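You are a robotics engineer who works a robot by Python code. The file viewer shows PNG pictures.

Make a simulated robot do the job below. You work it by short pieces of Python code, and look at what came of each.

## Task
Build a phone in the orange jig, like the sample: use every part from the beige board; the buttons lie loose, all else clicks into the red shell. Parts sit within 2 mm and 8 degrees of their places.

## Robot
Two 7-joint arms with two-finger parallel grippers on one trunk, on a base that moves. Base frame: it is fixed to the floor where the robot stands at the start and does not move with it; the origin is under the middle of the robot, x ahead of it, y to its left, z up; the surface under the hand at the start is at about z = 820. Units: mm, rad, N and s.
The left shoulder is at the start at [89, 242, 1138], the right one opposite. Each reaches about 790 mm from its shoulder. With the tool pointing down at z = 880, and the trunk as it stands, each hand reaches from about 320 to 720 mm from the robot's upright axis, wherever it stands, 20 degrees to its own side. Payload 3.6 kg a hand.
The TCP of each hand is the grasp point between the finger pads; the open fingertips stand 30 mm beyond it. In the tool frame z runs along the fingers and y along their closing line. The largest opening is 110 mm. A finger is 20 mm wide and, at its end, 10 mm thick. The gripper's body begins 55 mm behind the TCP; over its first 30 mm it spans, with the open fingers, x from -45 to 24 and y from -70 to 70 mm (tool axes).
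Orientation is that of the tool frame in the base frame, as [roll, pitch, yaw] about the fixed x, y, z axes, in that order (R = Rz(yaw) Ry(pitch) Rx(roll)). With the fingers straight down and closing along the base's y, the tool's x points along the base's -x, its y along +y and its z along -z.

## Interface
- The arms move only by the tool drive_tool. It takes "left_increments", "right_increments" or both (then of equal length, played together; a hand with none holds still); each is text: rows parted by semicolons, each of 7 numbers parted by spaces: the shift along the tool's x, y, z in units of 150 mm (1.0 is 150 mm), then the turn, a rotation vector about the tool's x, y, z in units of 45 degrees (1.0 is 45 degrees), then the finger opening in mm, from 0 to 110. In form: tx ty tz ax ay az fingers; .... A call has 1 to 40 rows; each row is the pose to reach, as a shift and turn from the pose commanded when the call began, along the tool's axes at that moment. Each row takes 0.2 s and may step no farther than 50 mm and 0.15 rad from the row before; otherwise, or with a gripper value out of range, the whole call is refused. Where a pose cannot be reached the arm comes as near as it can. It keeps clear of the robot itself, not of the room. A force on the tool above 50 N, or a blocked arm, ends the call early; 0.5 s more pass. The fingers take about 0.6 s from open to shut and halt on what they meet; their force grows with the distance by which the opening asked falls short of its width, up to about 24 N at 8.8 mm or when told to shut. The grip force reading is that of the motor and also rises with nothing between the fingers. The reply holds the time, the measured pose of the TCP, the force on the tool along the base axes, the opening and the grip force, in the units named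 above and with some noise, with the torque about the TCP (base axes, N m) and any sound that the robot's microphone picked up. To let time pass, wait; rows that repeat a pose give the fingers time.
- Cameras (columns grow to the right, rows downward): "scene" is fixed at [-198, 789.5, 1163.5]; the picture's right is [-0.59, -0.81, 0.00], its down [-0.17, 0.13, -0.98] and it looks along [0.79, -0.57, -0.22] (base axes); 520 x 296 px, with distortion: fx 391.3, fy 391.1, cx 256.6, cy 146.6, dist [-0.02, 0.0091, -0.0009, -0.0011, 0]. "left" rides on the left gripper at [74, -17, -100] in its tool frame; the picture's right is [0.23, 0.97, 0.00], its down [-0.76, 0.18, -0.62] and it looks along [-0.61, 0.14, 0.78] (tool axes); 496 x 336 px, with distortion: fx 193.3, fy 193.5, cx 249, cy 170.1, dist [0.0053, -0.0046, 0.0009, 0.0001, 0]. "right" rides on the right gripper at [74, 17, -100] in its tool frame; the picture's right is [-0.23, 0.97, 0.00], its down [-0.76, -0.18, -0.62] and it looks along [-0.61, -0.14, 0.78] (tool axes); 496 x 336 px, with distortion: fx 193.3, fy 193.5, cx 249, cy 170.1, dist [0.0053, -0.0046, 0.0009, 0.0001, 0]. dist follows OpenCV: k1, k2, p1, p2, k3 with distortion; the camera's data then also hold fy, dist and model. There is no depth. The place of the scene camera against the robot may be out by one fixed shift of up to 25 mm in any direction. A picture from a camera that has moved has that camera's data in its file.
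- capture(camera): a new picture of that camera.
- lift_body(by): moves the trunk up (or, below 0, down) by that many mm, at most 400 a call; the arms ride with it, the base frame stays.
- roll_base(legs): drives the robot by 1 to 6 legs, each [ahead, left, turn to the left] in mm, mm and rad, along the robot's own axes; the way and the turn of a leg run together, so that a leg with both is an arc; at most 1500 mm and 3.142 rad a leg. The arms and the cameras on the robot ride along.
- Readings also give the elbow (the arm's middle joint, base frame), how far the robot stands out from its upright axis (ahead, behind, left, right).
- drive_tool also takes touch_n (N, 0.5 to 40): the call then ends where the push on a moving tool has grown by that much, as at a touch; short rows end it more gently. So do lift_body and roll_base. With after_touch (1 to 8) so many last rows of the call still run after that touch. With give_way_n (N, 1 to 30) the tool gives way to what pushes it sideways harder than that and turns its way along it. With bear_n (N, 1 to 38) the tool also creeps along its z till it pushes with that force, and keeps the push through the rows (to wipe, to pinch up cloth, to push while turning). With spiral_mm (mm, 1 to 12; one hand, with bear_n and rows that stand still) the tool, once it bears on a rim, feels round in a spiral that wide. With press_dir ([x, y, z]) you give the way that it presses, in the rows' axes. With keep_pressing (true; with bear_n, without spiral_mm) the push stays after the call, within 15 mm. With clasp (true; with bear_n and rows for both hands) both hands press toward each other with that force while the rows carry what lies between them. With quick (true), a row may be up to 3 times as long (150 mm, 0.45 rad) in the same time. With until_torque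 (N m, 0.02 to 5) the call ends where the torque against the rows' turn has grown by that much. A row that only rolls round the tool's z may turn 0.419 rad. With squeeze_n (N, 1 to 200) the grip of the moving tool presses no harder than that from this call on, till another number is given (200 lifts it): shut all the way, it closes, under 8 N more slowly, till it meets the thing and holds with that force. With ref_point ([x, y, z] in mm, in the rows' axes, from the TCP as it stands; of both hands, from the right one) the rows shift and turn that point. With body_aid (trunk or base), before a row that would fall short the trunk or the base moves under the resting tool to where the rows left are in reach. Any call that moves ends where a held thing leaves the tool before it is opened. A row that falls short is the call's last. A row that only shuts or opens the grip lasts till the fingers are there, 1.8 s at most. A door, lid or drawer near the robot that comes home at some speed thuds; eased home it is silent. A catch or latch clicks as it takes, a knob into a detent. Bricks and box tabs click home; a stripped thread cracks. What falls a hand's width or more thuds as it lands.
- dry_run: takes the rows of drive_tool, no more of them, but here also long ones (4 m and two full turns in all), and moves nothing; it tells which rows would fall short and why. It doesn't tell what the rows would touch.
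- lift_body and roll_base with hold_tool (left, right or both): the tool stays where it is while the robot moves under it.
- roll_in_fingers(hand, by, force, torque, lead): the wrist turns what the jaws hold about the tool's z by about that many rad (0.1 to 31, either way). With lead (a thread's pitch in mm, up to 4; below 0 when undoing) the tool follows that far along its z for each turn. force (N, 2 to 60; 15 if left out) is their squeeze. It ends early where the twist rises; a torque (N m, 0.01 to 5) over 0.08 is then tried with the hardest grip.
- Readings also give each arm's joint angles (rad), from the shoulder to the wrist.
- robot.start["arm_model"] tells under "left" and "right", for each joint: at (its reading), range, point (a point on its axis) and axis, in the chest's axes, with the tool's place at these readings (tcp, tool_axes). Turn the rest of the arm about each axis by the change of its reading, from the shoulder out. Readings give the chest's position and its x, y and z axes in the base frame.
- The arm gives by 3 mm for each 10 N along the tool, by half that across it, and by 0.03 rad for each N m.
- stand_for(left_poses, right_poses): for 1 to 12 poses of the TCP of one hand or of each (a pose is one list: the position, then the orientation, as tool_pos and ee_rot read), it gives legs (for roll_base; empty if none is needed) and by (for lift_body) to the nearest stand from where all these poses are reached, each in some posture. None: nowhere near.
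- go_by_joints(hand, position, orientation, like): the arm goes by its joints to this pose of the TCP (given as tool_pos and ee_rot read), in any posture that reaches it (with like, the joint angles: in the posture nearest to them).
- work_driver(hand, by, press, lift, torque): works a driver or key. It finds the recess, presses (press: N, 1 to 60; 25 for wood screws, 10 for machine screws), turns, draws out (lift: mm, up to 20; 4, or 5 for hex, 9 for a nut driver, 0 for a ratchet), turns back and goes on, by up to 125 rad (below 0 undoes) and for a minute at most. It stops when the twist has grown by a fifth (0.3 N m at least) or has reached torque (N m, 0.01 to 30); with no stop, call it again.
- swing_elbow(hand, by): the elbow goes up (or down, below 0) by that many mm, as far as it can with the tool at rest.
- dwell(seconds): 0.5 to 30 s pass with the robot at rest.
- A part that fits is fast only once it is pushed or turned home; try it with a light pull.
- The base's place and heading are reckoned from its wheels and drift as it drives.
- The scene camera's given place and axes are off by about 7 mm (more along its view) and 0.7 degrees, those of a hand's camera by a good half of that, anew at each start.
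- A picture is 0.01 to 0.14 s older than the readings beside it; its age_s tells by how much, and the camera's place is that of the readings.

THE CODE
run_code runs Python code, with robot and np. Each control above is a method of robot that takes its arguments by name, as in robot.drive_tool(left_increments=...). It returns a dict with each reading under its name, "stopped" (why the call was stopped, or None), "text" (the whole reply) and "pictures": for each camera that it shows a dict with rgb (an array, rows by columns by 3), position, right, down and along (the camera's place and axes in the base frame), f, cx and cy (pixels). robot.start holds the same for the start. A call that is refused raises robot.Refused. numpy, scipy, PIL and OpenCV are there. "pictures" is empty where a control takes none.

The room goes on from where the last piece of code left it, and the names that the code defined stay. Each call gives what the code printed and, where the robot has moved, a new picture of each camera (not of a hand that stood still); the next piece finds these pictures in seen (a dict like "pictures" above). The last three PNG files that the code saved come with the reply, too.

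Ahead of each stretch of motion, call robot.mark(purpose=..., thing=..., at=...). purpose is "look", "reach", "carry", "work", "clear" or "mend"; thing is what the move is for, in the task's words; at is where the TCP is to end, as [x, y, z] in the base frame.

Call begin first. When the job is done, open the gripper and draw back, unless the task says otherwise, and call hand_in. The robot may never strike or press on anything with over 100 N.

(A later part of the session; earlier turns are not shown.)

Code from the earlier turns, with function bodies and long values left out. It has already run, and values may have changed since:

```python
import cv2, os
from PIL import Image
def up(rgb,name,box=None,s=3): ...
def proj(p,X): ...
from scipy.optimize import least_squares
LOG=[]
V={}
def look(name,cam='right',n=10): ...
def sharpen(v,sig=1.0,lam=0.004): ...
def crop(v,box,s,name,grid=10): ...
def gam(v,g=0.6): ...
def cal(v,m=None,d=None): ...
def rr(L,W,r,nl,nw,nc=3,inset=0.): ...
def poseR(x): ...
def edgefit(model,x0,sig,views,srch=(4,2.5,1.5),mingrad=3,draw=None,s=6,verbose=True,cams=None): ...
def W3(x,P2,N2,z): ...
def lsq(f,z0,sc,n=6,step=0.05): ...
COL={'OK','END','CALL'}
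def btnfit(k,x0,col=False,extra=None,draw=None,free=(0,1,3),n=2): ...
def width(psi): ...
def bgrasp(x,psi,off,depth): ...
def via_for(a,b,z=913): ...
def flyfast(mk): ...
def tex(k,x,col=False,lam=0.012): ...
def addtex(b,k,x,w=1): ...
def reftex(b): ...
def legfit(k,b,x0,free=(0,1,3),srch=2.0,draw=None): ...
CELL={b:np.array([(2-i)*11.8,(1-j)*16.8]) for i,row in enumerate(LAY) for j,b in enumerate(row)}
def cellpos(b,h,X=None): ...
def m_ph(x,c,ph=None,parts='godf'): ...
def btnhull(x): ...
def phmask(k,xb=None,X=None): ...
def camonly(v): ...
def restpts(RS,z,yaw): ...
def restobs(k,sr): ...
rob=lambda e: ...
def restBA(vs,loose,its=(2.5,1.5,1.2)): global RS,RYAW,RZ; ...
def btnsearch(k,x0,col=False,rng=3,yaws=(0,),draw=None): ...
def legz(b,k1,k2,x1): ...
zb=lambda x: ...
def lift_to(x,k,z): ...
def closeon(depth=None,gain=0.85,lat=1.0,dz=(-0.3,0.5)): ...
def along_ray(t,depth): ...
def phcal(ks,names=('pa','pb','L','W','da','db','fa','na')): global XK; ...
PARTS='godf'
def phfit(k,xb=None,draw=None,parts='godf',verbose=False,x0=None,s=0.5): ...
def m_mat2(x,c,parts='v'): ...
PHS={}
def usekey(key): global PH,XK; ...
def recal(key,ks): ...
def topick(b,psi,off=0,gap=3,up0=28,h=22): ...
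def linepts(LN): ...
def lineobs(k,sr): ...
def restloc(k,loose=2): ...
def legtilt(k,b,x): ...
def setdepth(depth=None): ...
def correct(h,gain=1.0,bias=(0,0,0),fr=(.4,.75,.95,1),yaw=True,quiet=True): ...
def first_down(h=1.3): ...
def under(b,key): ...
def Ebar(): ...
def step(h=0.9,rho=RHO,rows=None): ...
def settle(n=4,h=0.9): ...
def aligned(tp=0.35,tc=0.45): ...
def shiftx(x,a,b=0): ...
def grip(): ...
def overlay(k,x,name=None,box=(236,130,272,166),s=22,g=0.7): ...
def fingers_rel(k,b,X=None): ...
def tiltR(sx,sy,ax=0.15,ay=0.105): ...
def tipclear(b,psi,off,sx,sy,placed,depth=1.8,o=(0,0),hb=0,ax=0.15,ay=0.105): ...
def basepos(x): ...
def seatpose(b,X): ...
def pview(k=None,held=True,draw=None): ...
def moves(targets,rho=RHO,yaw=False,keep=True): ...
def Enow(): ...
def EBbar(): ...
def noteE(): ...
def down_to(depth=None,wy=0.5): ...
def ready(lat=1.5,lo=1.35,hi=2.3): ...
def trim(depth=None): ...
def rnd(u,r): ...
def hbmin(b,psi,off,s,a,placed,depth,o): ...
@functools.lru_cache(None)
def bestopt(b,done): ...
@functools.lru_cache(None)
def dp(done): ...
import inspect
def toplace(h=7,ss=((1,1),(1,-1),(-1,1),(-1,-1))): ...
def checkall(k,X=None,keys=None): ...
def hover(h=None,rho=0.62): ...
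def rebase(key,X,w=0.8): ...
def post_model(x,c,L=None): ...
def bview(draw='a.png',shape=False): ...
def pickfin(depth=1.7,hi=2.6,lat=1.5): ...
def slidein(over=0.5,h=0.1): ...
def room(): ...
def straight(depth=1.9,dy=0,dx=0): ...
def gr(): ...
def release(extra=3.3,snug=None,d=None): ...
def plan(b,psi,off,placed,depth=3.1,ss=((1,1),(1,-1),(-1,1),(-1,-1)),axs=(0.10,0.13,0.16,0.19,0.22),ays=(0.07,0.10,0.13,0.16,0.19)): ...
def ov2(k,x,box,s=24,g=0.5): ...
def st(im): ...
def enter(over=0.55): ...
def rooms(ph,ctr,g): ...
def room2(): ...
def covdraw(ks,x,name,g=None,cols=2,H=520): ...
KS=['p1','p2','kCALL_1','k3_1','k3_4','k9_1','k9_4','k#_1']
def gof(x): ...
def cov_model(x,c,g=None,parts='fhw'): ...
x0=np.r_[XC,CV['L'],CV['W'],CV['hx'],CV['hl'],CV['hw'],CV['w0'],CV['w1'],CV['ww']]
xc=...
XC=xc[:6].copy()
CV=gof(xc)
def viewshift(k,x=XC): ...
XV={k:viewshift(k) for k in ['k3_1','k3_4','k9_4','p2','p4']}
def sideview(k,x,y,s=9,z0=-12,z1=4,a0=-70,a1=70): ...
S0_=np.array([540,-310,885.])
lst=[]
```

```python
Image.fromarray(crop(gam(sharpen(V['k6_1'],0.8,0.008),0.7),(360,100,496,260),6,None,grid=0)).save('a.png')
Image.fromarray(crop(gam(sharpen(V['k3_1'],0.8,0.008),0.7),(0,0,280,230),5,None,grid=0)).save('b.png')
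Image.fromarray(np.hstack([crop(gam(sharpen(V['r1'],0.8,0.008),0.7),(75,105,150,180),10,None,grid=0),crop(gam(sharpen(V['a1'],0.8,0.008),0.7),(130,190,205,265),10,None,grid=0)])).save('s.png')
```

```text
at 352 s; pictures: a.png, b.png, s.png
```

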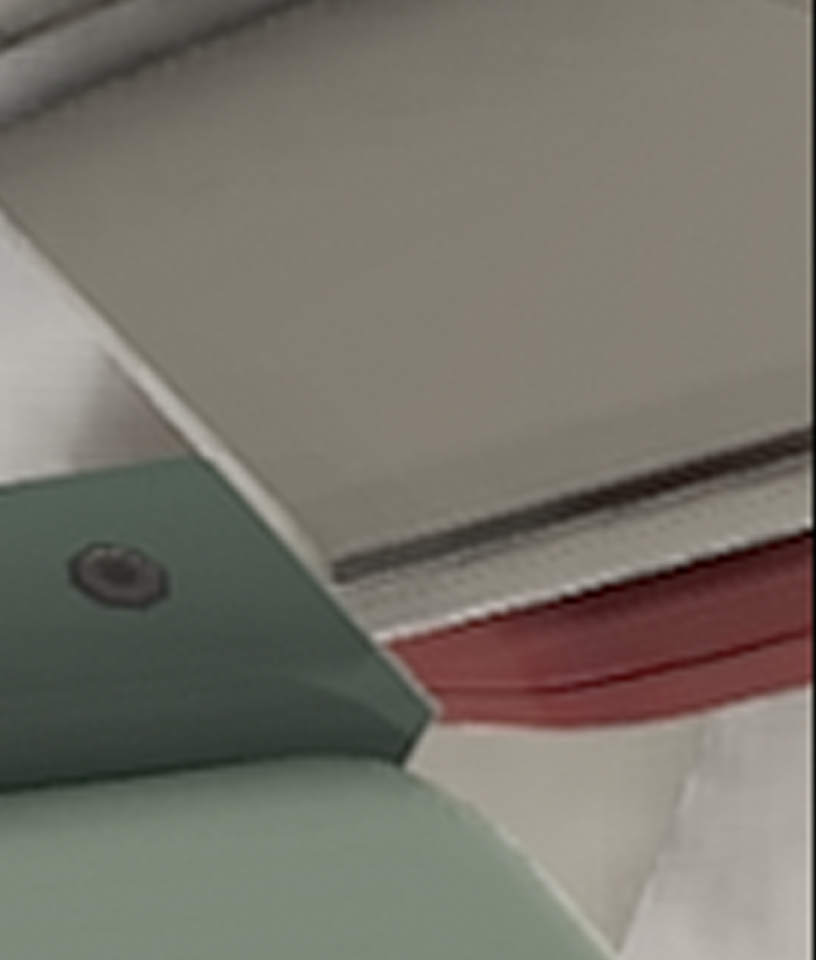

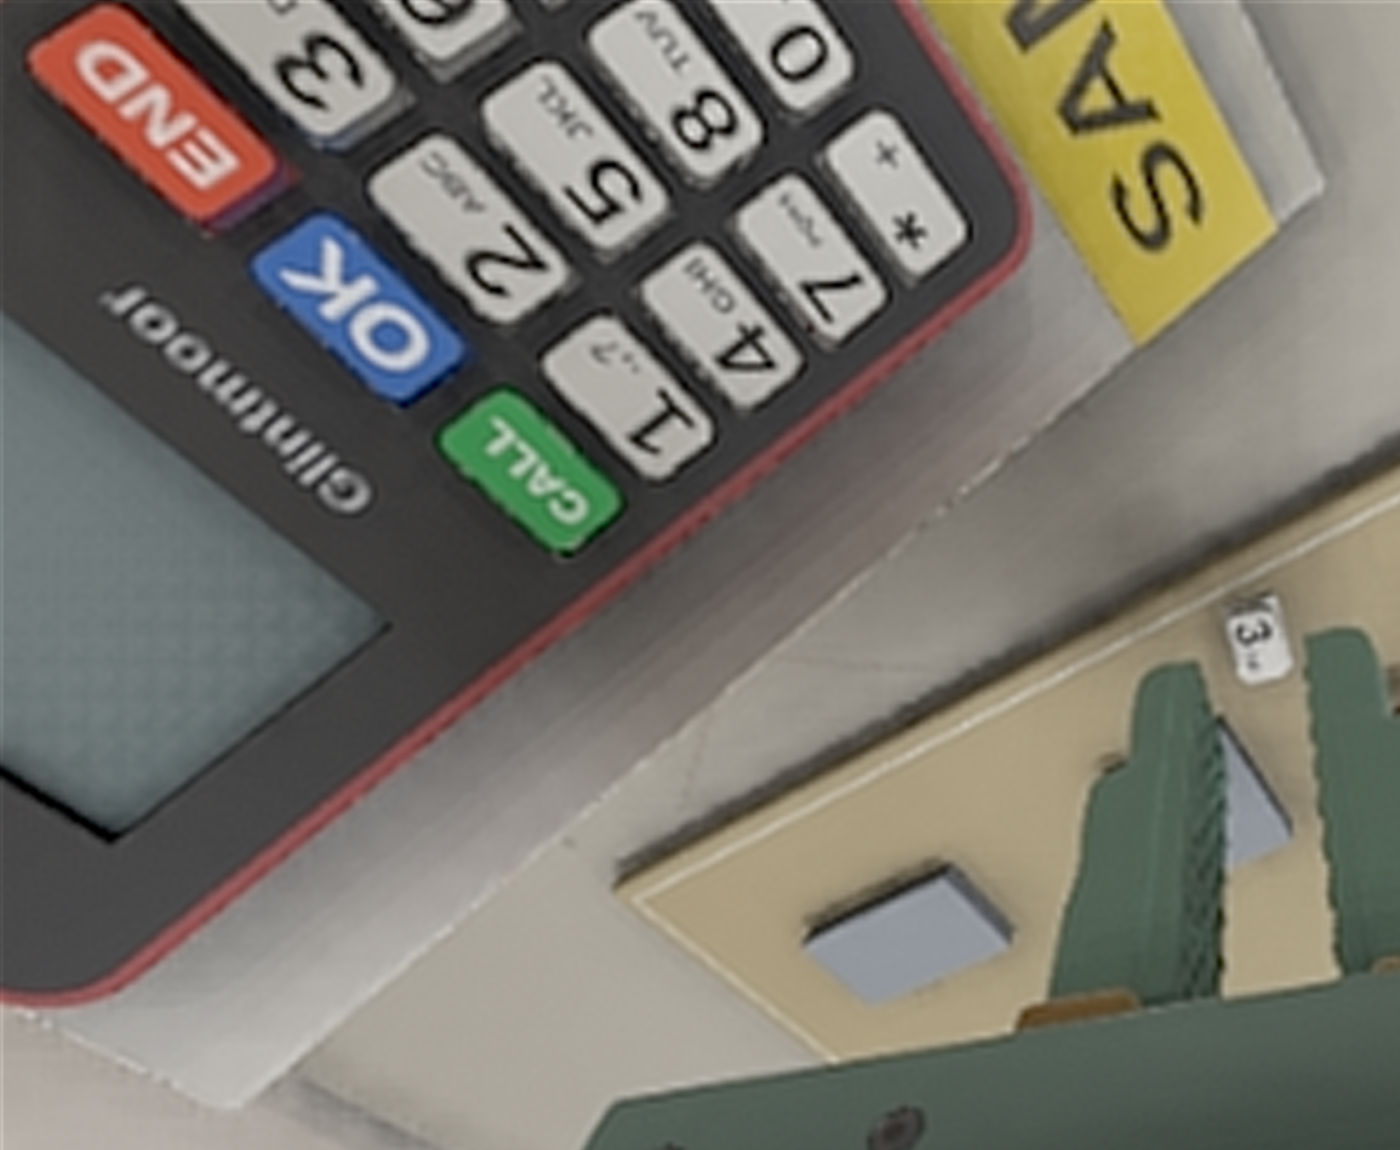

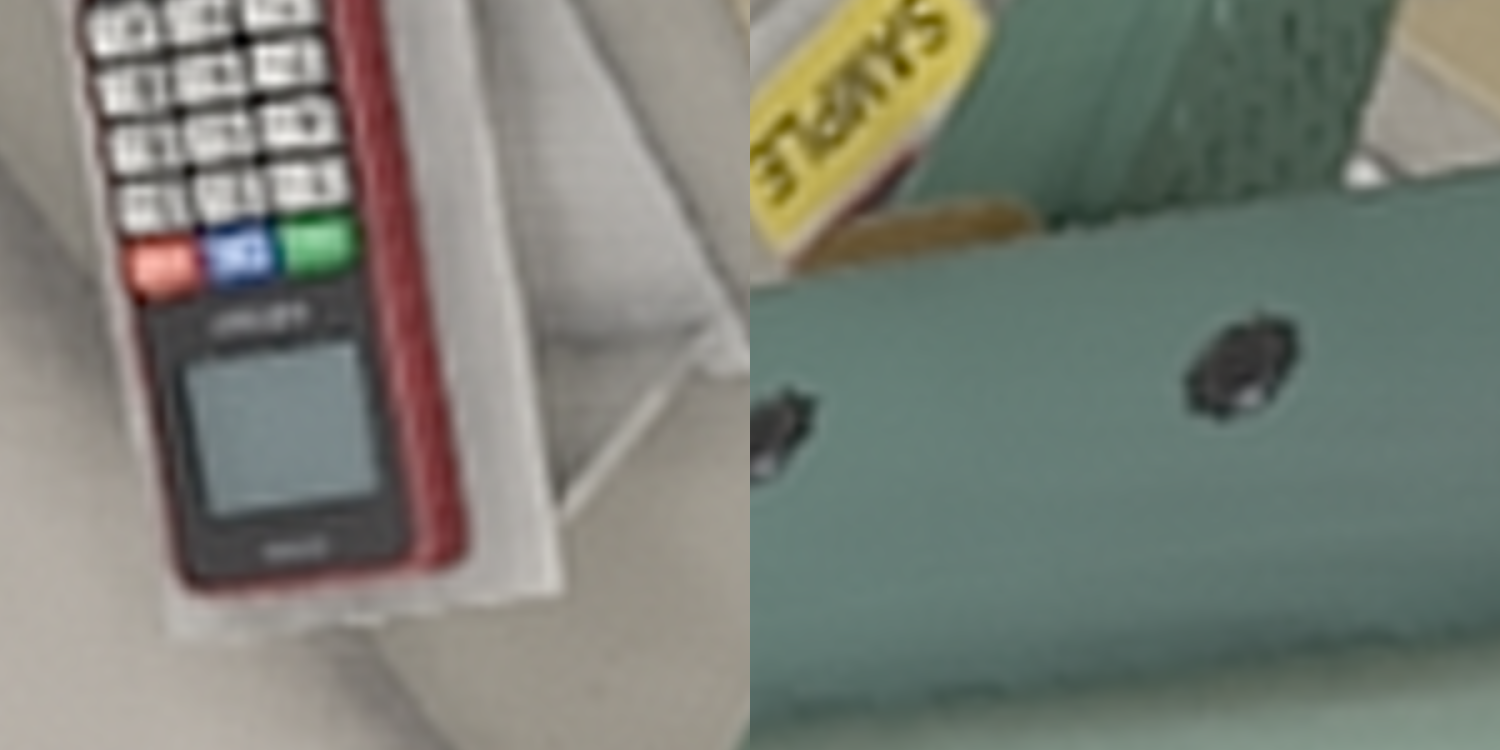

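```python
import types
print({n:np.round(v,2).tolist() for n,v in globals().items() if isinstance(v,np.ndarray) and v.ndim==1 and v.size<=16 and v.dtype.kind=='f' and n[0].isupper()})
print(PHS); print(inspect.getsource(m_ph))
Image.fromarray(np.hstack([crop(gam(sharpen(V['k8_1'],0.8,0.008),0.7),(0,130,130,270),6,None,grid=0),crop(gam(sharpen(V['k7_1'],0.8,0.008),0.7),(10,230,94,320.46),9.286,None,grid=0)[:840]])).save('a.png')
s=look('Sx','scene',40); Image.fromarray(crop(gam(s,0.8),(195,205,305,285),12,None,grid=0)).save('b.png')
```

```text
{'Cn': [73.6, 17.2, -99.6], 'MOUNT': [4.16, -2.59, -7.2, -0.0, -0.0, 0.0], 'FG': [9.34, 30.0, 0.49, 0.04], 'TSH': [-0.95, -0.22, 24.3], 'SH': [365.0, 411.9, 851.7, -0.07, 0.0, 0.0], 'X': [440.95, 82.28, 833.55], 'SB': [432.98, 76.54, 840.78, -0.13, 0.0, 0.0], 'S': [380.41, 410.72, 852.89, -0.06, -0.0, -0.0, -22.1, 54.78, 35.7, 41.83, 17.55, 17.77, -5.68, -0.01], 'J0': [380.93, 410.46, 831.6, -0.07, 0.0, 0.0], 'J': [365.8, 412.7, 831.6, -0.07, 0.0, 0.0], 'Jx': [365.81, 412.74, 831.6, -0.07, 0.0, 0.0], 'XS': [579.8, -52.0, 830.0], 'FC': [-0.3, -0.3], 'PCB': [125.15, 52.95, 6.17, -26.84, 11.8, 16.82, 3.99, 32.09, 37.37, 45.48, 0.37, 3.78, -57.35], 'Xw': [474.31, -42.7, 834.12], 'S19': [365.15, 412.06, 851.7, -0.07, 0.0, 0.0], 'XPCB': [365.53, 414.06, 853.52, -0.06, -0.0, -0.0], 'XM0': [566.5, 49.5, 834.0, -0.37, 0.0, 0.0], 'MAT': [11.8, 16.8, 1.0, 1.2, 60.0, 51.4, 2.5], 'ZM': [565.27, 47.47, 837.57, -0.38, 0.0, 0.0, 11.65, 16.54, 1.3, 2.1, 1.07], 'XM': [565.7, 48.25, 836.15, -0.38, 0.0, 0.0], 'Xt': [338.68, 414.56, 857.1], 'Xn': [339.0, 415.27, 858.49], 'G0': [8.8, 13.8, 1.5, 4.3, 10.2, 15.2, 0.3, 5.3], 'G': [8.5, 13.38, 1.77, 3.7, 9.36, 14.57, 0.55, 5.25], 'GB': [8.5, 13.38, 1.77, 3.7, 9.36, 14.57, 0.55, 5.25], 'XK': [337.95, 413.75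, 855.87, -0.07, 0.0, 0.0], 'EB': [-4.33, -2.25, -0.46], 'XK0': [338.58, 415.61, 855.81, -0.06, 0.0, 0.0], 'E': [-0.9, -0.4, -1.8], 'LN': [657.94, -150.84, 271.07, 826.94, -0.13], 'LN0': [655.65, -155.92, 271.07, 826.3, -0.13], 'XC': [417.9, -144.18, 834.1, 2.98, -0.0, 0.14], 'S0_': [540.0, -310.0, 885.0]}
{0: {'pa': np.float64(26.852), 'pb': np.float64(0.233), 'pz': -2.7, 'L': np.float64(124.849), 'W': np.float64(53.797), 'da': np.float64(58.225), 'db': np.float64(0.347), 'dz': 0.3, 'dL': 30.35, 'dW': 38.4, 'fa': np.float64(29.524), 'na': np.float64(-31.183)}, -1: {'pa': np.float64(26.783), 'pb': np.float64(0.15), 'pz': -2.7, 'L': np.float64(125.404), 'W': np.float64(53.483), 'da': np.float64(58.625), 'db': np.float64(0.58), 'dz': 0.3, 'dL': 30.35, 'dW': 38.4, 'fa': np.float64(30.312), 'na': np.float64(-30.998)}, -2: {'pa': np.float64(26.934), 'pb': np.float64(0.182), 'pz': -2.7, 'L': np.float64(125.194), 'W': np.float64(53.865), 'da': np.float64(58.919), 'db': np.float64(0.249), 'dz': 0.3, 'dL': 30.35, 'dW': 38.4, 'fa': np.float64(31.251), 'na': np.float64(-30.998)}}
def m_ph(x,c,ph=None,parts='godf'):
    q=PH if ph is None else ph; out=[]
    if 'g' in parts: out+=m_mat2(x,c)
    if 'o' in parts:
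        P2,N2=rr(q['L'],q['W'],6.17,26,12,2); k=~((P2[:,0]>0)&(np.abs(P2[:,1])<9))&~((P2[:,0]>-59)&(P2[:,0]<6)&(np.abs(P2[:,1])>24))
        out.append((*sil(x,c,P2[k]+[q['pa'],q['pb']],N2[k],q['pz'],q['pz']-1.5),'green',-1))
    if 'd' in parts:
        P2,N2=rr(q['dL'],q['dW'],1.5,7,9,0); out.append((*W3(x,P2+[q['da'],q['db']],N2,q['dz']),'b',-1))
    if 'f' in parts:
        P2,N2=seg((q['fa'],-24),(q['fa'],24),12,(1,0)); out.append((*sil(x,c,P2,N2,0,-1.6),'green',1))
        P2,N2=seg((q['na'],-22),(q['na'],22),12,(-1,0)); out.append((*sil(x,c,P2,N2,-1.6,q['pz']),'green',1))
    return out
at 352 s; pictures: a.png, b.png
```

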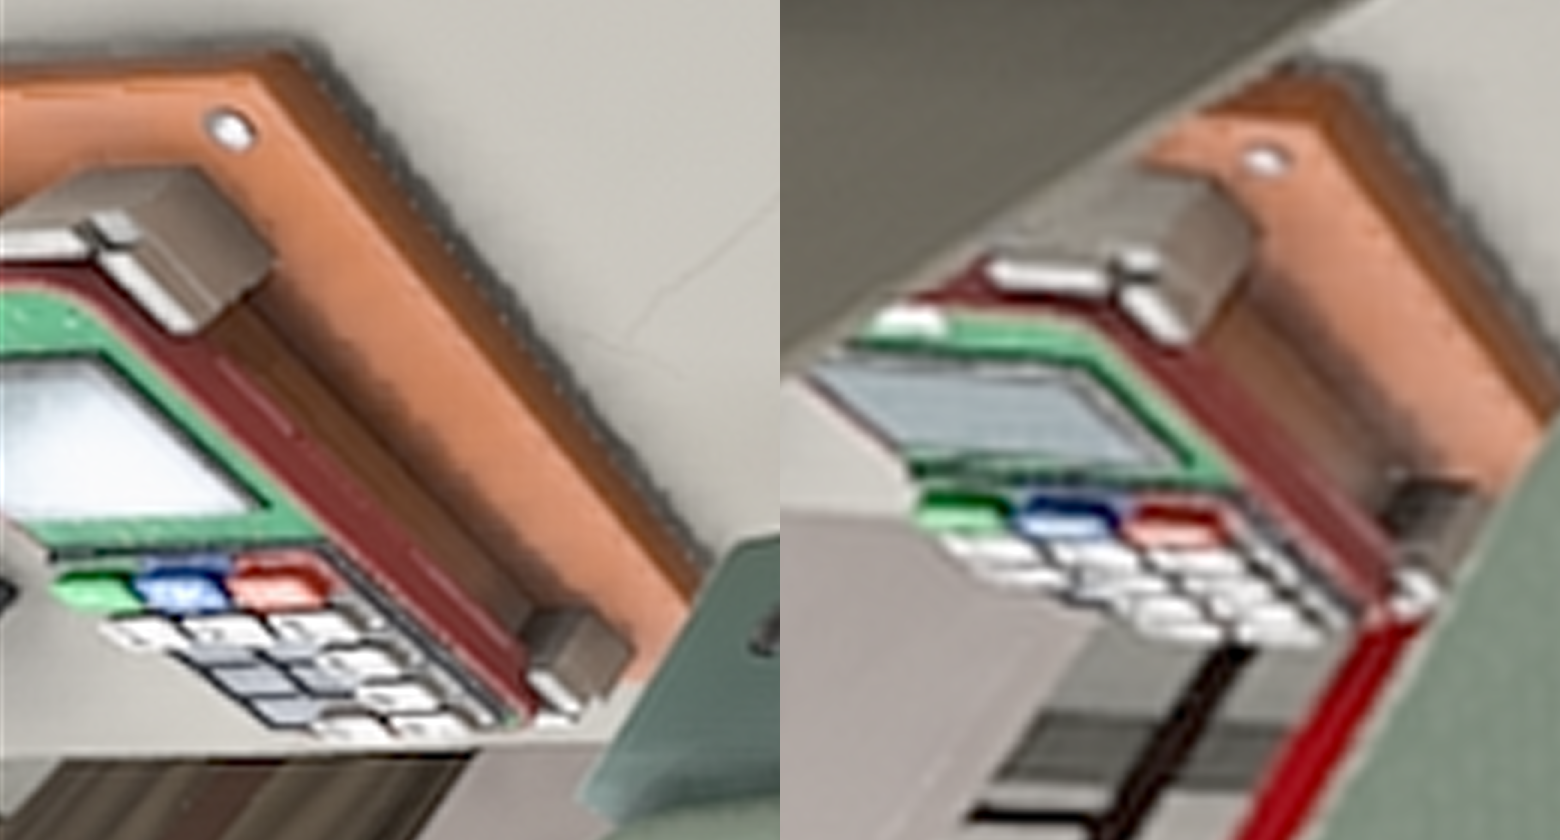

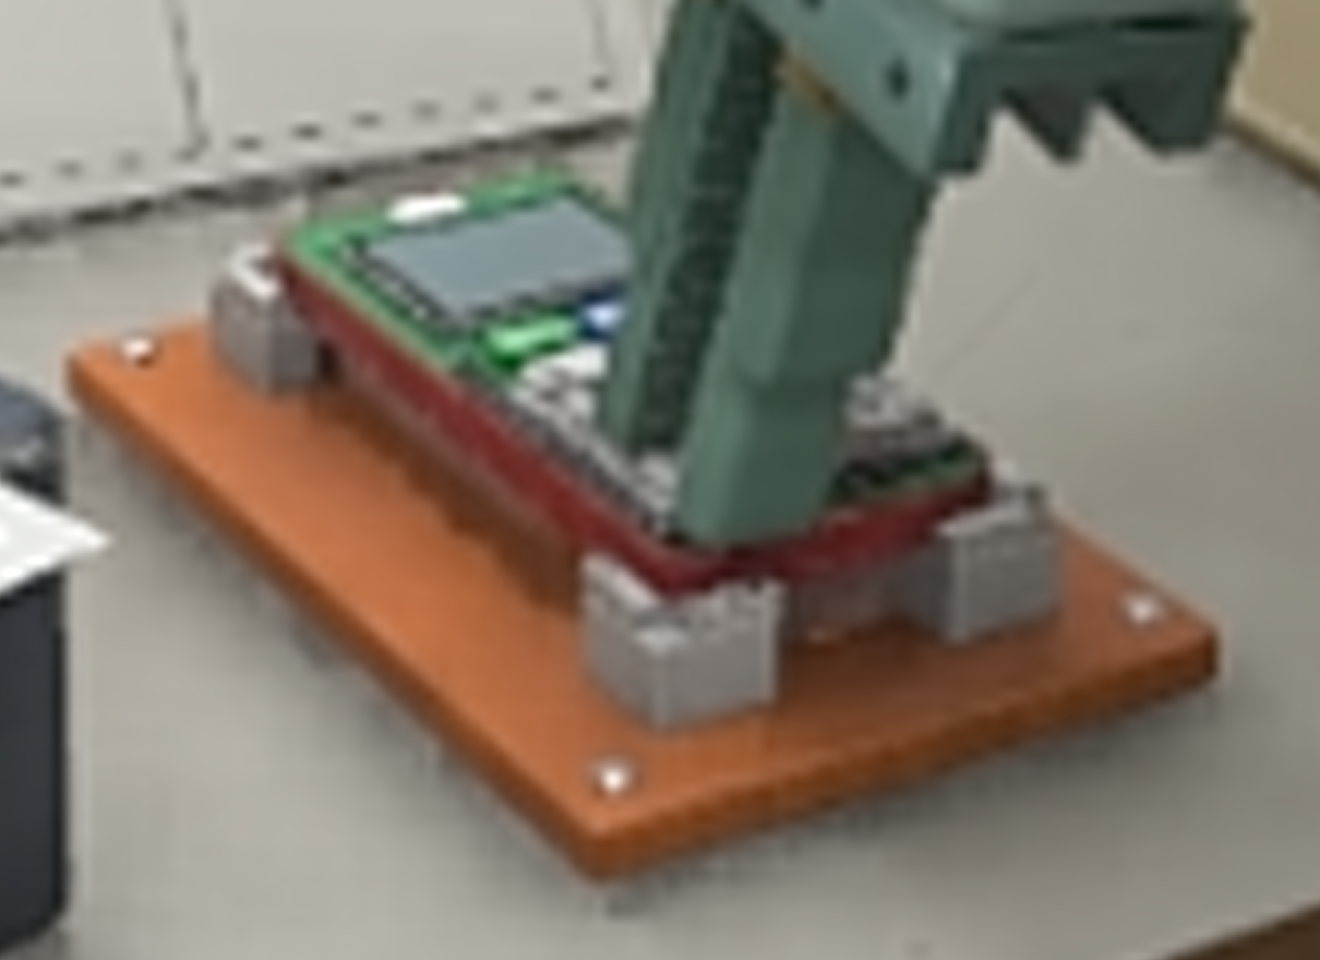

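```python
k='k3_1'; c=cal(k)
# cap centres read off the enlarged picture (x5), with their cells
pts={'END':(150,118),'OK':(358,305),'CALL':(532,472),'2':(468,228),'1':(628,395),'5':(574,153),'4':(722,322),'8':(675,92),'7':(812,257),'*':(897,190)}
P=np.array([np.r_[CELL[b]+[-26.8,0],1.8] for b in pts]); U=np.array(list(pts.values()))/5.
def rs(x): return (proj(c,P@poseR(x).T+x[:3])-U).ravel()
best=None
for yaw in(-1,-.5,0,.5):
    for pit in(-.3,-.7):
        r=least_squares(rs,[500,-310,890,yaw,pit,0])
        if best is None or r.cost<best.cost: best=r
XSm=best.x; print(XSm.round(3),np.sqrt(2*best.cost/len(P)))
def sm_model(x,c):
    out=[]; g=CV
    P,N=W3(x[:6],*rr(x[7],x[8],6,40,16,4),0); out.append((P,N,'red',1))
    P2,N2=rr(30.9,38.3,1.,7,9,0,1.0); P,N=W3(x[:6],P2+[x[9],0],N2,0); f=((c['position']-P)*N[:,0]).sum(1)>0; out.append((P[f],N[f],'lum',-1))
    P2,N2=rr(x[10],x[11],1.7,2,4,1,0.3); PP=np.vstack([P2+CELL[b]+[x[12],0] for b in CELL if b not in COL]); NN=np.tile(N2,(12,1)); P,N=W3(x[:6],PP,NN,x[6]); f=((c['position']-P)*N[:,0]).sum(1)<0
    out.append((P[f],N[f],'lum',-1))
    return out
xs=edgefit(sm_model,np.r_[XSm,1.8,125.7,53.6,31.7,8.5,13.4,-26.8],[2,2,2,.03,.03,.03,1,.5,.5,.5,.2,.2,.3],['k3_1'],srch=(5,3,2,1.5),draw='a.png')
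```

```text
[ 509.273 -304.825  896.583   -0.063   -0.684    0.077] 0.5097433301461443
x [510.142, -305.216, 894.941, -0.074, -0.614, 0.007, 1.396, 125.185, 54.735, 32.007, 8.392, 13.22, -26.933] 
   sd [0.292, 0.056, 0.36, 0.001, 0.006, 0.008, 0.473, 0.404, 0.09, 0.181, 0.081, 0.088, 0.189] n 129 rms 0.5
at 352 s; pictures: a.png
```

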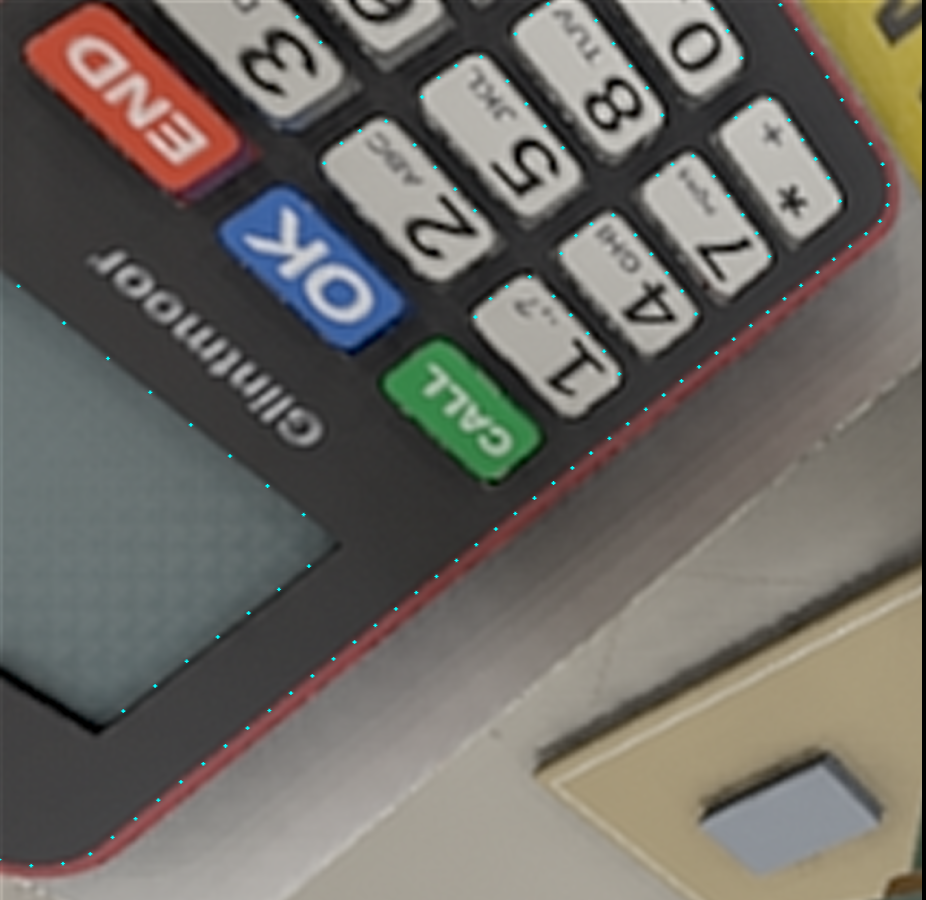

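```python
ims=[]
for k in ('k6_1','k6_4'):
    c=cal(k); box=(410,170,496,260) if k=='k6_1' else (430,185,496,275); s=9; im=crop(gam(sharpen(c,0.8,0.008),0.6),box,s,None,grid=0)
    for z,col in((0,(255,255,0)),(-4,(0,255,255)),(-8,(0,255,0)),(-12,(255,0,255))):
        P2,N2=rr(130,58,8,60,30,8); P,N=W3(xs[:6],P2,N2,z); f=((c['position']-P)*N[:,0]).sum(1)>0
        for p in proj(c,P[f]): cv2.circle(im,tuple(((p-box[:2])*s*16).astype(int)),24,col,-1,cv2.LINE_AA,4)
    ims.append(im)
Image.fromarray(np.hstack(ims)).save('a.png')
# my phone: side profiles seen from the left and from the robot's side
def wall(k,y,X,s=9,z0=-16,z1=4,a0=-42,a1=96):
    c=gam(sharpen(cal(k),0.8,0.006),0.6); A,Z=np.meshgrid(np.arange(a0,a1,1/s),np.arange(z1,z0,-1/s/1.5))
    uv=proj(c,np.stack([A,A*0+y,Z],-1)@poseR(X).T+X[:3]).astype(np.float32)
    im=np.ascontiguousarray(np.clip(cv2.remap(c['rgb'].astype(np.float32),uv[...,0],uv[...,1],cv2.INTER_CUBIC),0,255).astype(np.uint8))
    for z in range(z0+2,z1,2):
        r=int((z1-z)*s*1.5); cv2.putText(im,str(z),(2,r+4),0,0.4,(0,0,255),1)
        for a in range(a0+12,a1,10): cv2.drawMarker(im,(int((a-a0)*s),r),(0,255,255),cv2.MARKER_CROSS,4,1)
    return im
usekey(-1); ims=[]
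for k in ('qOK_8','q8_4','q7_6'):
    X=phfit(k,None,None,PARTS,s=0.8); cc=poseR(X).T@(cal(k)['position']-X[:3]); print(k,X.round(2),'cam',cc.round(0),'slope',((cc[1]-29)/cc[2]).round(2)); ims.append(wall(k,29.2,X))
Image.fromarray(np.vstack(ims)).save('b.png')
```

```text
qOK_8 [338.86 413.38 855.68  -0.07   0.     0.  ] cam [ 60.  97. 125.] slope 0.54
q8_4 [338.   413.77 856.03  -0.07  -0.     0.  ] cam [ 29.  64. 154.] slope 0.23
q7_6 [338.46 414.12 855.77  -0.07   0.     0.  ] cam [-25.  74. 159.] slope 0.29
at 352 s; pictures: a.png, b.png
```

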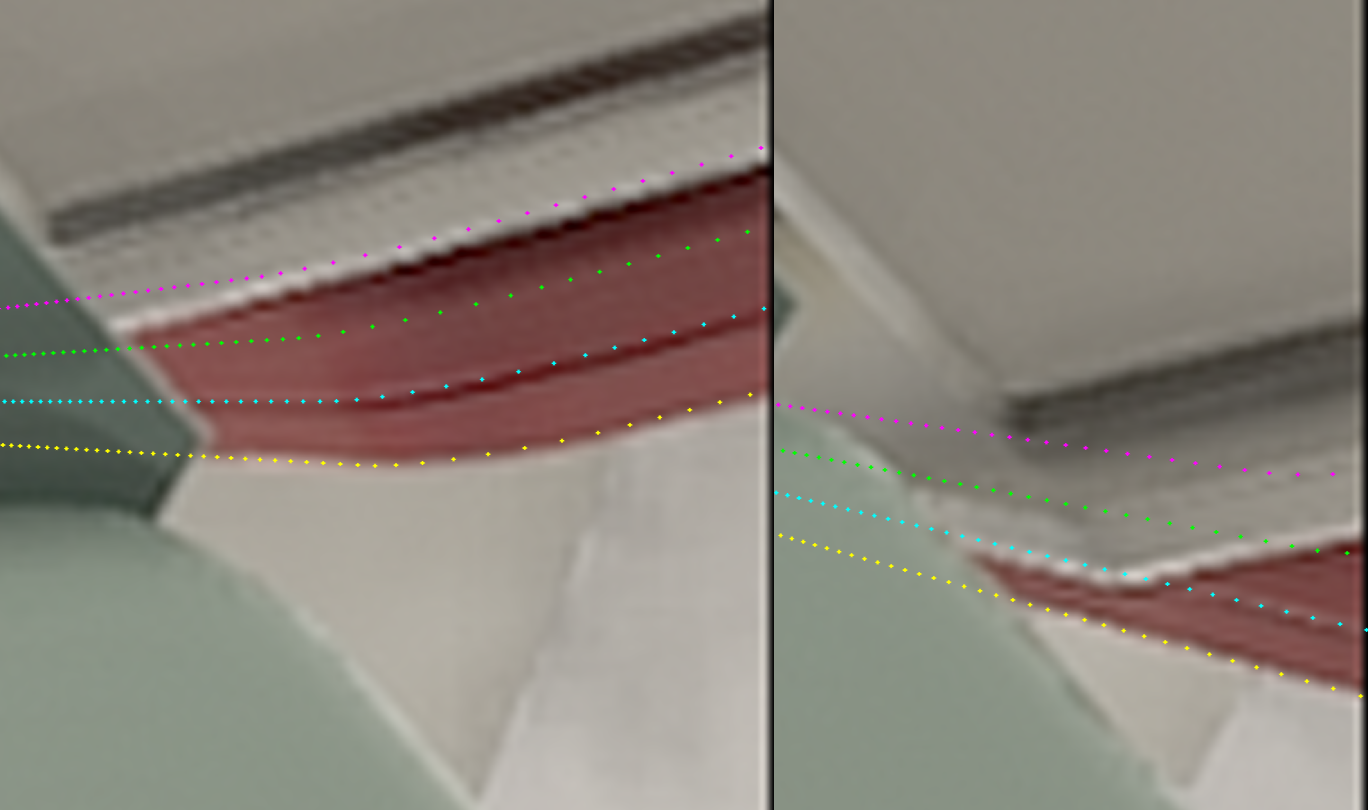

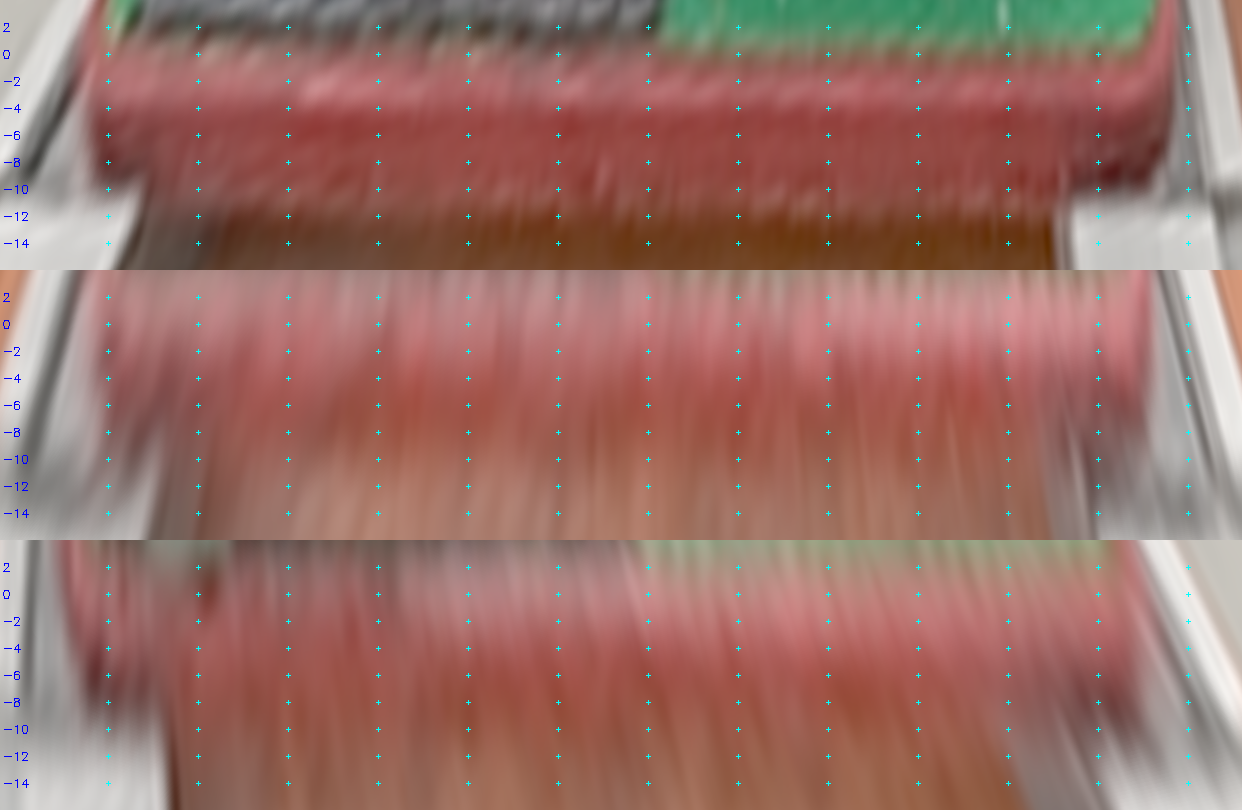

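```python
for i,(r,p,R) in enumerate(LOG):
    t=r.get('text',''); h=[l for l in t.split('\n') if 'heard' in l.lower() or 'sound' in l.lower()]
    tp=r.get('right_tool_pos')
    if tp is None: continue
    if r.get('time',0)<150 and tp[1]>330: print(i,'t %.1f'%r.get('time',-1),tp,'cmd z %.1f'%p[2],'F',r['right_force'],'open',r['right_opening'],'g',r['right_grasp_force'],h,(r['stopped'] or '')[:50])
print([(k,V[k]['rd']['time']) for k in V if k[0] in 'bspdmj' and 'rd' in V[k] and 'time' in V[k]['rd']])
```

```text
-1.0 [396.8, 411.6, 885.8] cmd z 885.8 F [-0.9, -0.4, 1.2] open 35.5 g 7.4 [] stopped in row 5 (right hand): the force on the to
60 t -1.0 [396.3, 412.4, 893.4] cmd z 893.8 F [-0.8, 0.3, -0.7] open 41.0 g 0.0 [] 
61 t -1.0 [395.0, 411.1, 885.9] cmd z 885.9 F [0.2, -1.2, 1.2] open 9.4 g 0.3 ['heard: snap'] stopped in row 10 (right hand): the force on the t
65 t -1.0 [337.0, 416.4, 900.7] cmd z 902.0 F [0.6, -1.2, -0.5] open 51.4 g 7.9 [] 
66 t -1.0 [337.3, 411.9, 888.2] cmd z 889.3 F [0.2, 0.3, -0.5] open 51.4 g 7.2 [] 
67 t -1.0 [337.0, 415.0, 886.5] cmd z 888.6 F [0.1, 0.0, 0.2] open 51.4 g 7.9 [] 
68 t -1.0 [338.5, 415.2, 884.3] cmd z 884.3 F [-0.5, -1.1, 1.4] open 51.4 g 7.8 [] stopped in row 7 (right hand): the force on the to
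69 t -1.0 [337.9, 416.0, 890.2] cmd z 889.3 F [-0.2, 0.2, 0.7] open 28.5 g 0.2 [] 
70 t -1.0 [335.9, 415.1, 886.8] cmd z 886.8 F [-0.6, -2.0, 1.6] open 27.9 g 0.0 ['heard: snap'] stopped in row 6 (right hand): the force on the to
74 t -1.0 [313.7, 402.1, 900.0] cmd z 901.9 F [0.0, -0.6, 1.0] open 12.3 g 7.9 [] 
75 t -1.0 [312.7, 398.1, 890.1] cmd z 891.3 F [0.9, 0.7, 0.2] open 12.3 g 7.6 [] 
76 t -1.0 [314.1, 398.1, 890.6] cmd z 891.6 F [-0.1, -0.2, -0.1] open 12.3 g 7.8 [] 
77 t -1.0 [312.4, 400.0, 890.1] cmd z 890.8 F [-0.5, 0.3, 0.3] open 12.3 g 7.3 [] 
78 t -1.0 [312.7, 400.2, 889.7] cmd z 890.8 F [-0.4, -0.2, 0.0] open 17.2 g 0.1 [] 
83 t -1.0 [311.3, 416.1, 901.5] cmd z 903.1 F [0.0, -0.1, -0.6] open 12.4 g 4.9 [] 
84 t -1.0 [312.2, 415.3, 893.5] cmd z 894.9 F [-0.3, -0.5, 0.5] open 12.4 g 5.3 [] 
85 t -1.0 [312.3, 417.5, 892.1] cmd z 894.1 F [0.3, 0.7, 0.0] open 12.4 g 5.1 [] 
86 t -1.0 [311.8, 417.8, 892.1] cmd z 894.1 F [1.3, -0.6, 0.2] open 16.7 g 0.1 [] 
87 t -1.0 [311.4, 418.0, 905.8] cmd z 908.1 F [0.0, 0.1, -0.1] open 19.0 g 0.0 [] 
88 t -1.0 [313.8, 419.7, 899.9] cmd z 901.9 F [-0.3, 0.3, -0.6] open 15.0 g 0.1 [] 
89 t -1.0 [311.7, 418.9, 889.2] cmd z 891.4 F [-0.6, -0.6, 0.9] open 15.0 g 0.0 [] 
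90 t -1.0 [314.8, 420.8, 888.5] cmd z 891.0 F [0.4, 0.6, -0.7] open 15.0 g 0.1 [] 
91 t -1.0 [314.8, 420.5, 888.6] cmd z 891.0 F [0.5, -0.5, 0.2] open 9.8 g 0.0 [] 
92 t -1.0 [314.9, 421.0, 890.2] cmd z 891.0 F [-0.2, -0.5, -0.5] open 13.9 g 0.1 [] 
97 t -1.0 [335.1, 399.9, 897.0] cmd z 900.7 F [-0.1, -0.3, -0.1] open 12.8 g 5.9 [] 
98 t -1.0 [335.4, 400.6, 893.9] cmd z 896.4 F [0.0, 0.6, 0.3] open 12.8 g 5.9 [] 
99 t -1.0 [335.1, 396.8, 891.7] cmd z 894.2 F [0.9, 0.0, 0.3] open 12.8 g 6.0 [] 
100 t -1.0 [335.5, 396.9, 892.2] cmd z 893.8 F [-0.6, -0.2, -0.2] open 12.8 g 5.5 [] 
101 t -1.0 [335.1, 398.1, 892.0] cmd z 893.1 F [0.1, 0.2, -0.2] open 12.8 g 6.1 [] 
102 t -1.0 [332.8, 399.1, 891.4] cmd z 893.1 F [1.2, 0.6, 0.3] open 12.8 g 5.8 [] 
103 t -1.0 [332.5, 398.8, 891.4] cmd z 893.1 F [-0.2, -0.1, 0.2] open 16.6 g 0.1 [] 
109 t -1.0 [369.6, 429.7, 900.5] cmd z 900.4 F [0.9, 0.0, -0.1] open 12.5 g 6.7 [] 
110 t -1.0 [368.0, 428.2, 891.2] cmd z 892.4 F [-0.5, 0.2, 0.1] open 12.5 g 7.0 [] 
111 t -1.0 [369.2, 429.6, 890.9] cmd z 893.0 F [-0.1, 0.4, -0.5] open 12.5 g 6.6 [] 
112 t -1.0 [369.0, 430.3, 892.6] cmd z 893.0 F [-0.2, 1.0, 0.1] open 16.8 g 0.1 [] 
113 t -1.0 [368.7, 430.4, 888.2] cmd z 890.9 F [-0.4, -0.1, -0.7] open 16.8 g 0.0 [] 
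114 t -1.0 [368.0, 429.4, 889.7] cmd z 890.9 F [-0.3, 0.2, 0.5] open 12.4 g 5.2 [] 
115 t -1.0 [367.7, 429.8, 890.1] cmd z 891.5 F [1.0, 0.4, 1.6] open 12.4 g 5.0 [] 
116 t -1.0 [368.0, 430.1, 890.6] cmd z 891.5 F [0.2, 0.1, -0.2] open 16.8 g 0.0 [] 
121 t -1.0 [349.5, 397.3, 898.0] cmd z 899.2 F [0.7, -0.5, 0.4] open 7.5 g 6.3 [] 
122 t -1.0 [350.2, 395.0, 894.7] cmd z 894.2 F [0.0, -0.1, 0.0] open 7.5 g 6.7 [] 
123 t -1.0 [351.6, 394.7, 889.6] cmd z 891.0 F [-0.2, 0.2, -1.0] open 7.5 g 7.4 [] 
124 t -1.0 [352.2, 395.1, 890.1] cmd z 891.0 F [0.1, 0.2, 0.3] open 11.5 g 0.1 [] 
129 t -1.0 [322.9, 395.4, 899.1] cmd z 898.7 F [-0.3, -0.3, 0.3] open 12.6 g 5.1 [] 
130 t -1.0 [322.8, 397.0, 893.7] cmd z 893.2 F [0.8, -1.2, -0.1] open 12.6 g 5.0 [] 
131 t -1.0 [325.0, 394.6, 889.9] cmd z 890.5 F [-0.6, 0.7, 0.7] open 12.6 g 4.6 [] 
132 t -1.0 [325.4, 394.8, 889.6] cmd z 890.5 F [-0.9, -0.1, -0.1] open 16.5 g 0.0 [] 
137 t -1.0 [364.4, 417.4, 891.6] cmd z 897.3 F [-0.1, 0.2, 0.4] open 7.2 g 5.7 [] 
138 t -1.0 [365.3, 415.8, 892.6] cmd z 895.7 F [0.4, -0.4, 0.4] open 7.2 g 5.8 [] 
139 t -1.0 [366.7, 415.1, 888.5] cmd z 891.4 F [0.3, -0.9, 1.1] open 7.2 g 5.8 [] 
140 t -1.0 [365.9, 417.3, 890.9] cmd z 891.3 F [0.0, 0.0, -0.1] open 7.2 g 6.2 [] 
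141 t -1.0 [365.7, 416.8, 890.6] cmd z 891.3 F [-0.8, 0.6, -0.3] open 11.8 g 0.0 [] 
146 t -1.0 [362.7, 394.8, 897.5] cmd z 900.0 F [-0.4, 0.2, 0.0] open 7.6 g 5.0 [] 
147 t -1.0 [363.5, 393.1, 891.8] cmd z 894.1 F [0.6, 0.7, -0.2] open 7.6 g 4.4 [] 
148 t -1.0 [365.4, 394.6, 889.5] cmd z 892.1 F [-0.4, 0.1, 0.4] open 7.6 g 4.7 [] 
149 t -1.0 [365.5, 395.7, 890.3] cmd z 892.1 F [-1.2, -0.2, 0.7] open 7.6 g 4.5 [] 
150 t -1.0 [365.4, 396.0, 888.6] cmd z 892.1 F [-0.6, -0.5, 0.1] open 11.6 g 0.0 [] 
154 t -1.0 [341.4, 414.5, 897.8] cmd z 900.3 F [0.2, 0.2, 0.3] open 7.8 g 4.4 [] 
155 t -1.0 [343.3, 413.4, 892.0] cmd z 894.5 F [0.0, 0.4, 0.5] open 7.8 g 4.8 [] 
156 t -1.0 [342.5, 413.7, 889.6] cmd z 891.4 F [0.3, 0.7, 0.2] open 7.8 g 4.7 [] 
157 t -1.0 [342.0, 413.9, 889.4] cmd z 891.3 F [0.9, 0.7, 0.8] open 7.8 g 4.9 [] 
158 t -1.0 [342.0, 413.5, 889.4] cmd z 891.3 F [-1.6, -0.5, -0.2] open 11.5 g 0.0 [] 
163 t -1.0 [347.2, 432.4, 898.4] cmd z 901.0 F [-0.3, 0.2, -0.2] open 7.7 g 5.4 [] 
164 t -1.0 [345.3, 435.0, 892.9] cmd z 894.3 F [0.7, -0.6, 0.0] open 7.7 g 5.2 [] 
165 t -1.0 [343.9, 433.3, 889.7] cmd z 891.6 F [-0.3, -0.2, -0.3] open 7.7 g 5.4 [] 
166 t -1.0 [343.9, 433.0, 889.4] cmd z 891.1 F [0.5, 1.3, 1.7] open 7.7 g 4.9 [] 
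167 t -1.0 [341.8, 432.8, 889.1] cmd z 891.1 F [-0.5, -0.2, 0.6] open 11.5 g 0.2 [] 
171 t -1.0 [330.7, 414.4, 900.1] cmd z 901.0 F [0.5, 0.9, 0.2] open 7.8 g 4.7 [] 
172 t -1.0 [328.4, 417.4, 892.6] cmd z 894.4 F [-0.2, 0.3, -0.1] open 7.8 g 5.1 [] 
173 t -1.0 [331.8, 414.4, 890.0] cmd z 891.8 F [-2.3, 1.4, 0.9] open 7.8 g 4.9 [] 
174 t -1.0 [331.9, 414.4, 890.0] cmd z 891.7 F [-2.1, 0.6, -0.1] open 7.8 g 4.6 [] 
175 t -1.0 [331.3, 413.6, 890.8] cmd z 891.7 F [-0.5, 0.8, 0.4] open 11.5 g 0.0 [] 
180 t -1.0 [335.7, 420.1, 898.6] cmd z 900.7 F [-0.7, 0.0, 0.7] open 12.7 g 5.1 [] 
181 t -1.0 [338.1, 417.5, 893.5] cmd z 894.8 F [0.5, 0.0, 0.0] open 12.7 g 5.6 [] 
182 t -1.0 [339.0, 419.2, 891.0] cmd z 892.1 F [-2.2, -0.8, 0.9] open 12.7 g 4.5 [] 
183 t -1.0 [340.5, 418.9, 890.1] cmd z 892.1 F [0.5, 0.1, 0.3] open 16.6 g 0.1 [] 
187 t -1.0 [338.8, 435.8, 899.3] cmd z 901.1 F [0.1, -0.8, 0.1] open 12.6 g 6.9 [] 
188 t -1.0 [337.0, 433.8, 894.5] cmd z 895.4 F [0.9, 0.0, -0.3] open 12.6 g 6.1 [] 
189 t -1.0 [337.0, 436.3, 890.7] cmd z 892.1 F [0.0, -0.4, 1.1] open 12.6 g 6.8 [] 
190 t -1.0 [337.1, 436.3, 890.7] cmd z 892.1 F [-0.4, -1.4, 1.1] open 12.6 g 6.3 [] 
191 t -1.0 [338.8, 435.9, 890.2] cmd z 892.5 F [-1.4, -0.6, 1.2] open 12.6 g 6.3 [] 
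192 t -1.0 [339.0, 436.0, 890.3] cmd z 892.5 F [-0.6, 0.2, 0.1] open 16.7 g 0.1 [] 
198 t -1.0 [320.5, 431.2, 894.5] cmd z 899.9 F [-0.1, 0.6, 0.0] open 7.5 g 5.5 [] 
199 t -1.0 [321.6, 432.3, 892.9] cmd z 895.5 F [-1.2, -0.4, -0.5] open 7.5 g 5.4 [] 
200 t -1.0 [321.1, 430.9, 890.7] cmd z 892.7 F [-0.2, -0.3, 1.1] open 7.5 g 5.8 [] 
201 t -1.0 [320.6, 430.6, 890.0] cmd z 891.3 F [0.1, 0.8, 1.2] open 7.5 g 5.8 [] 
202 t -1.0 [319.1, 430.1, 890.6] cmd z 891.2 F [2.2, 0.8, 1.9] open 7.5 g 5.9 [] 
203 t -1.0 [318.2, 429.5, 889.0] cmd z 891.2 F [-0.6, 0.4, 0.7] open 11.3 g 0.1 [] 
208 t -1.0 [307.1, 430.8, 899.5] cmd z 899.8 F [0.3, -0.6, -0.3] open 7.6 g 6.2 [] 
209 t -1.0 [308.7, 432.3, 890.7] cmd z 892.8 F [0.6, -0.5, 0.4] open 7.6 g 6.0 [] 
210 t -1.0 [307.5, 428.7, 889.0] cmd z 890.9 F [1.4, 1.7, 0.9] open 7.6 g 5.3 [] 
211 t -1.0 [307.2, 428.9, 888.7] cmd z 890.9 F [2.0, 0.5, 1.2] open 7.6 g 5.8 [] 
212 t -1.0 [306.2, 430.4, 888.5] cmd z 890.9 F [0.2, -0.6, 1.6] open 11.7 g 0.1 [] 
[]
at 352 s; pictures: none, as the robot has not moved
```

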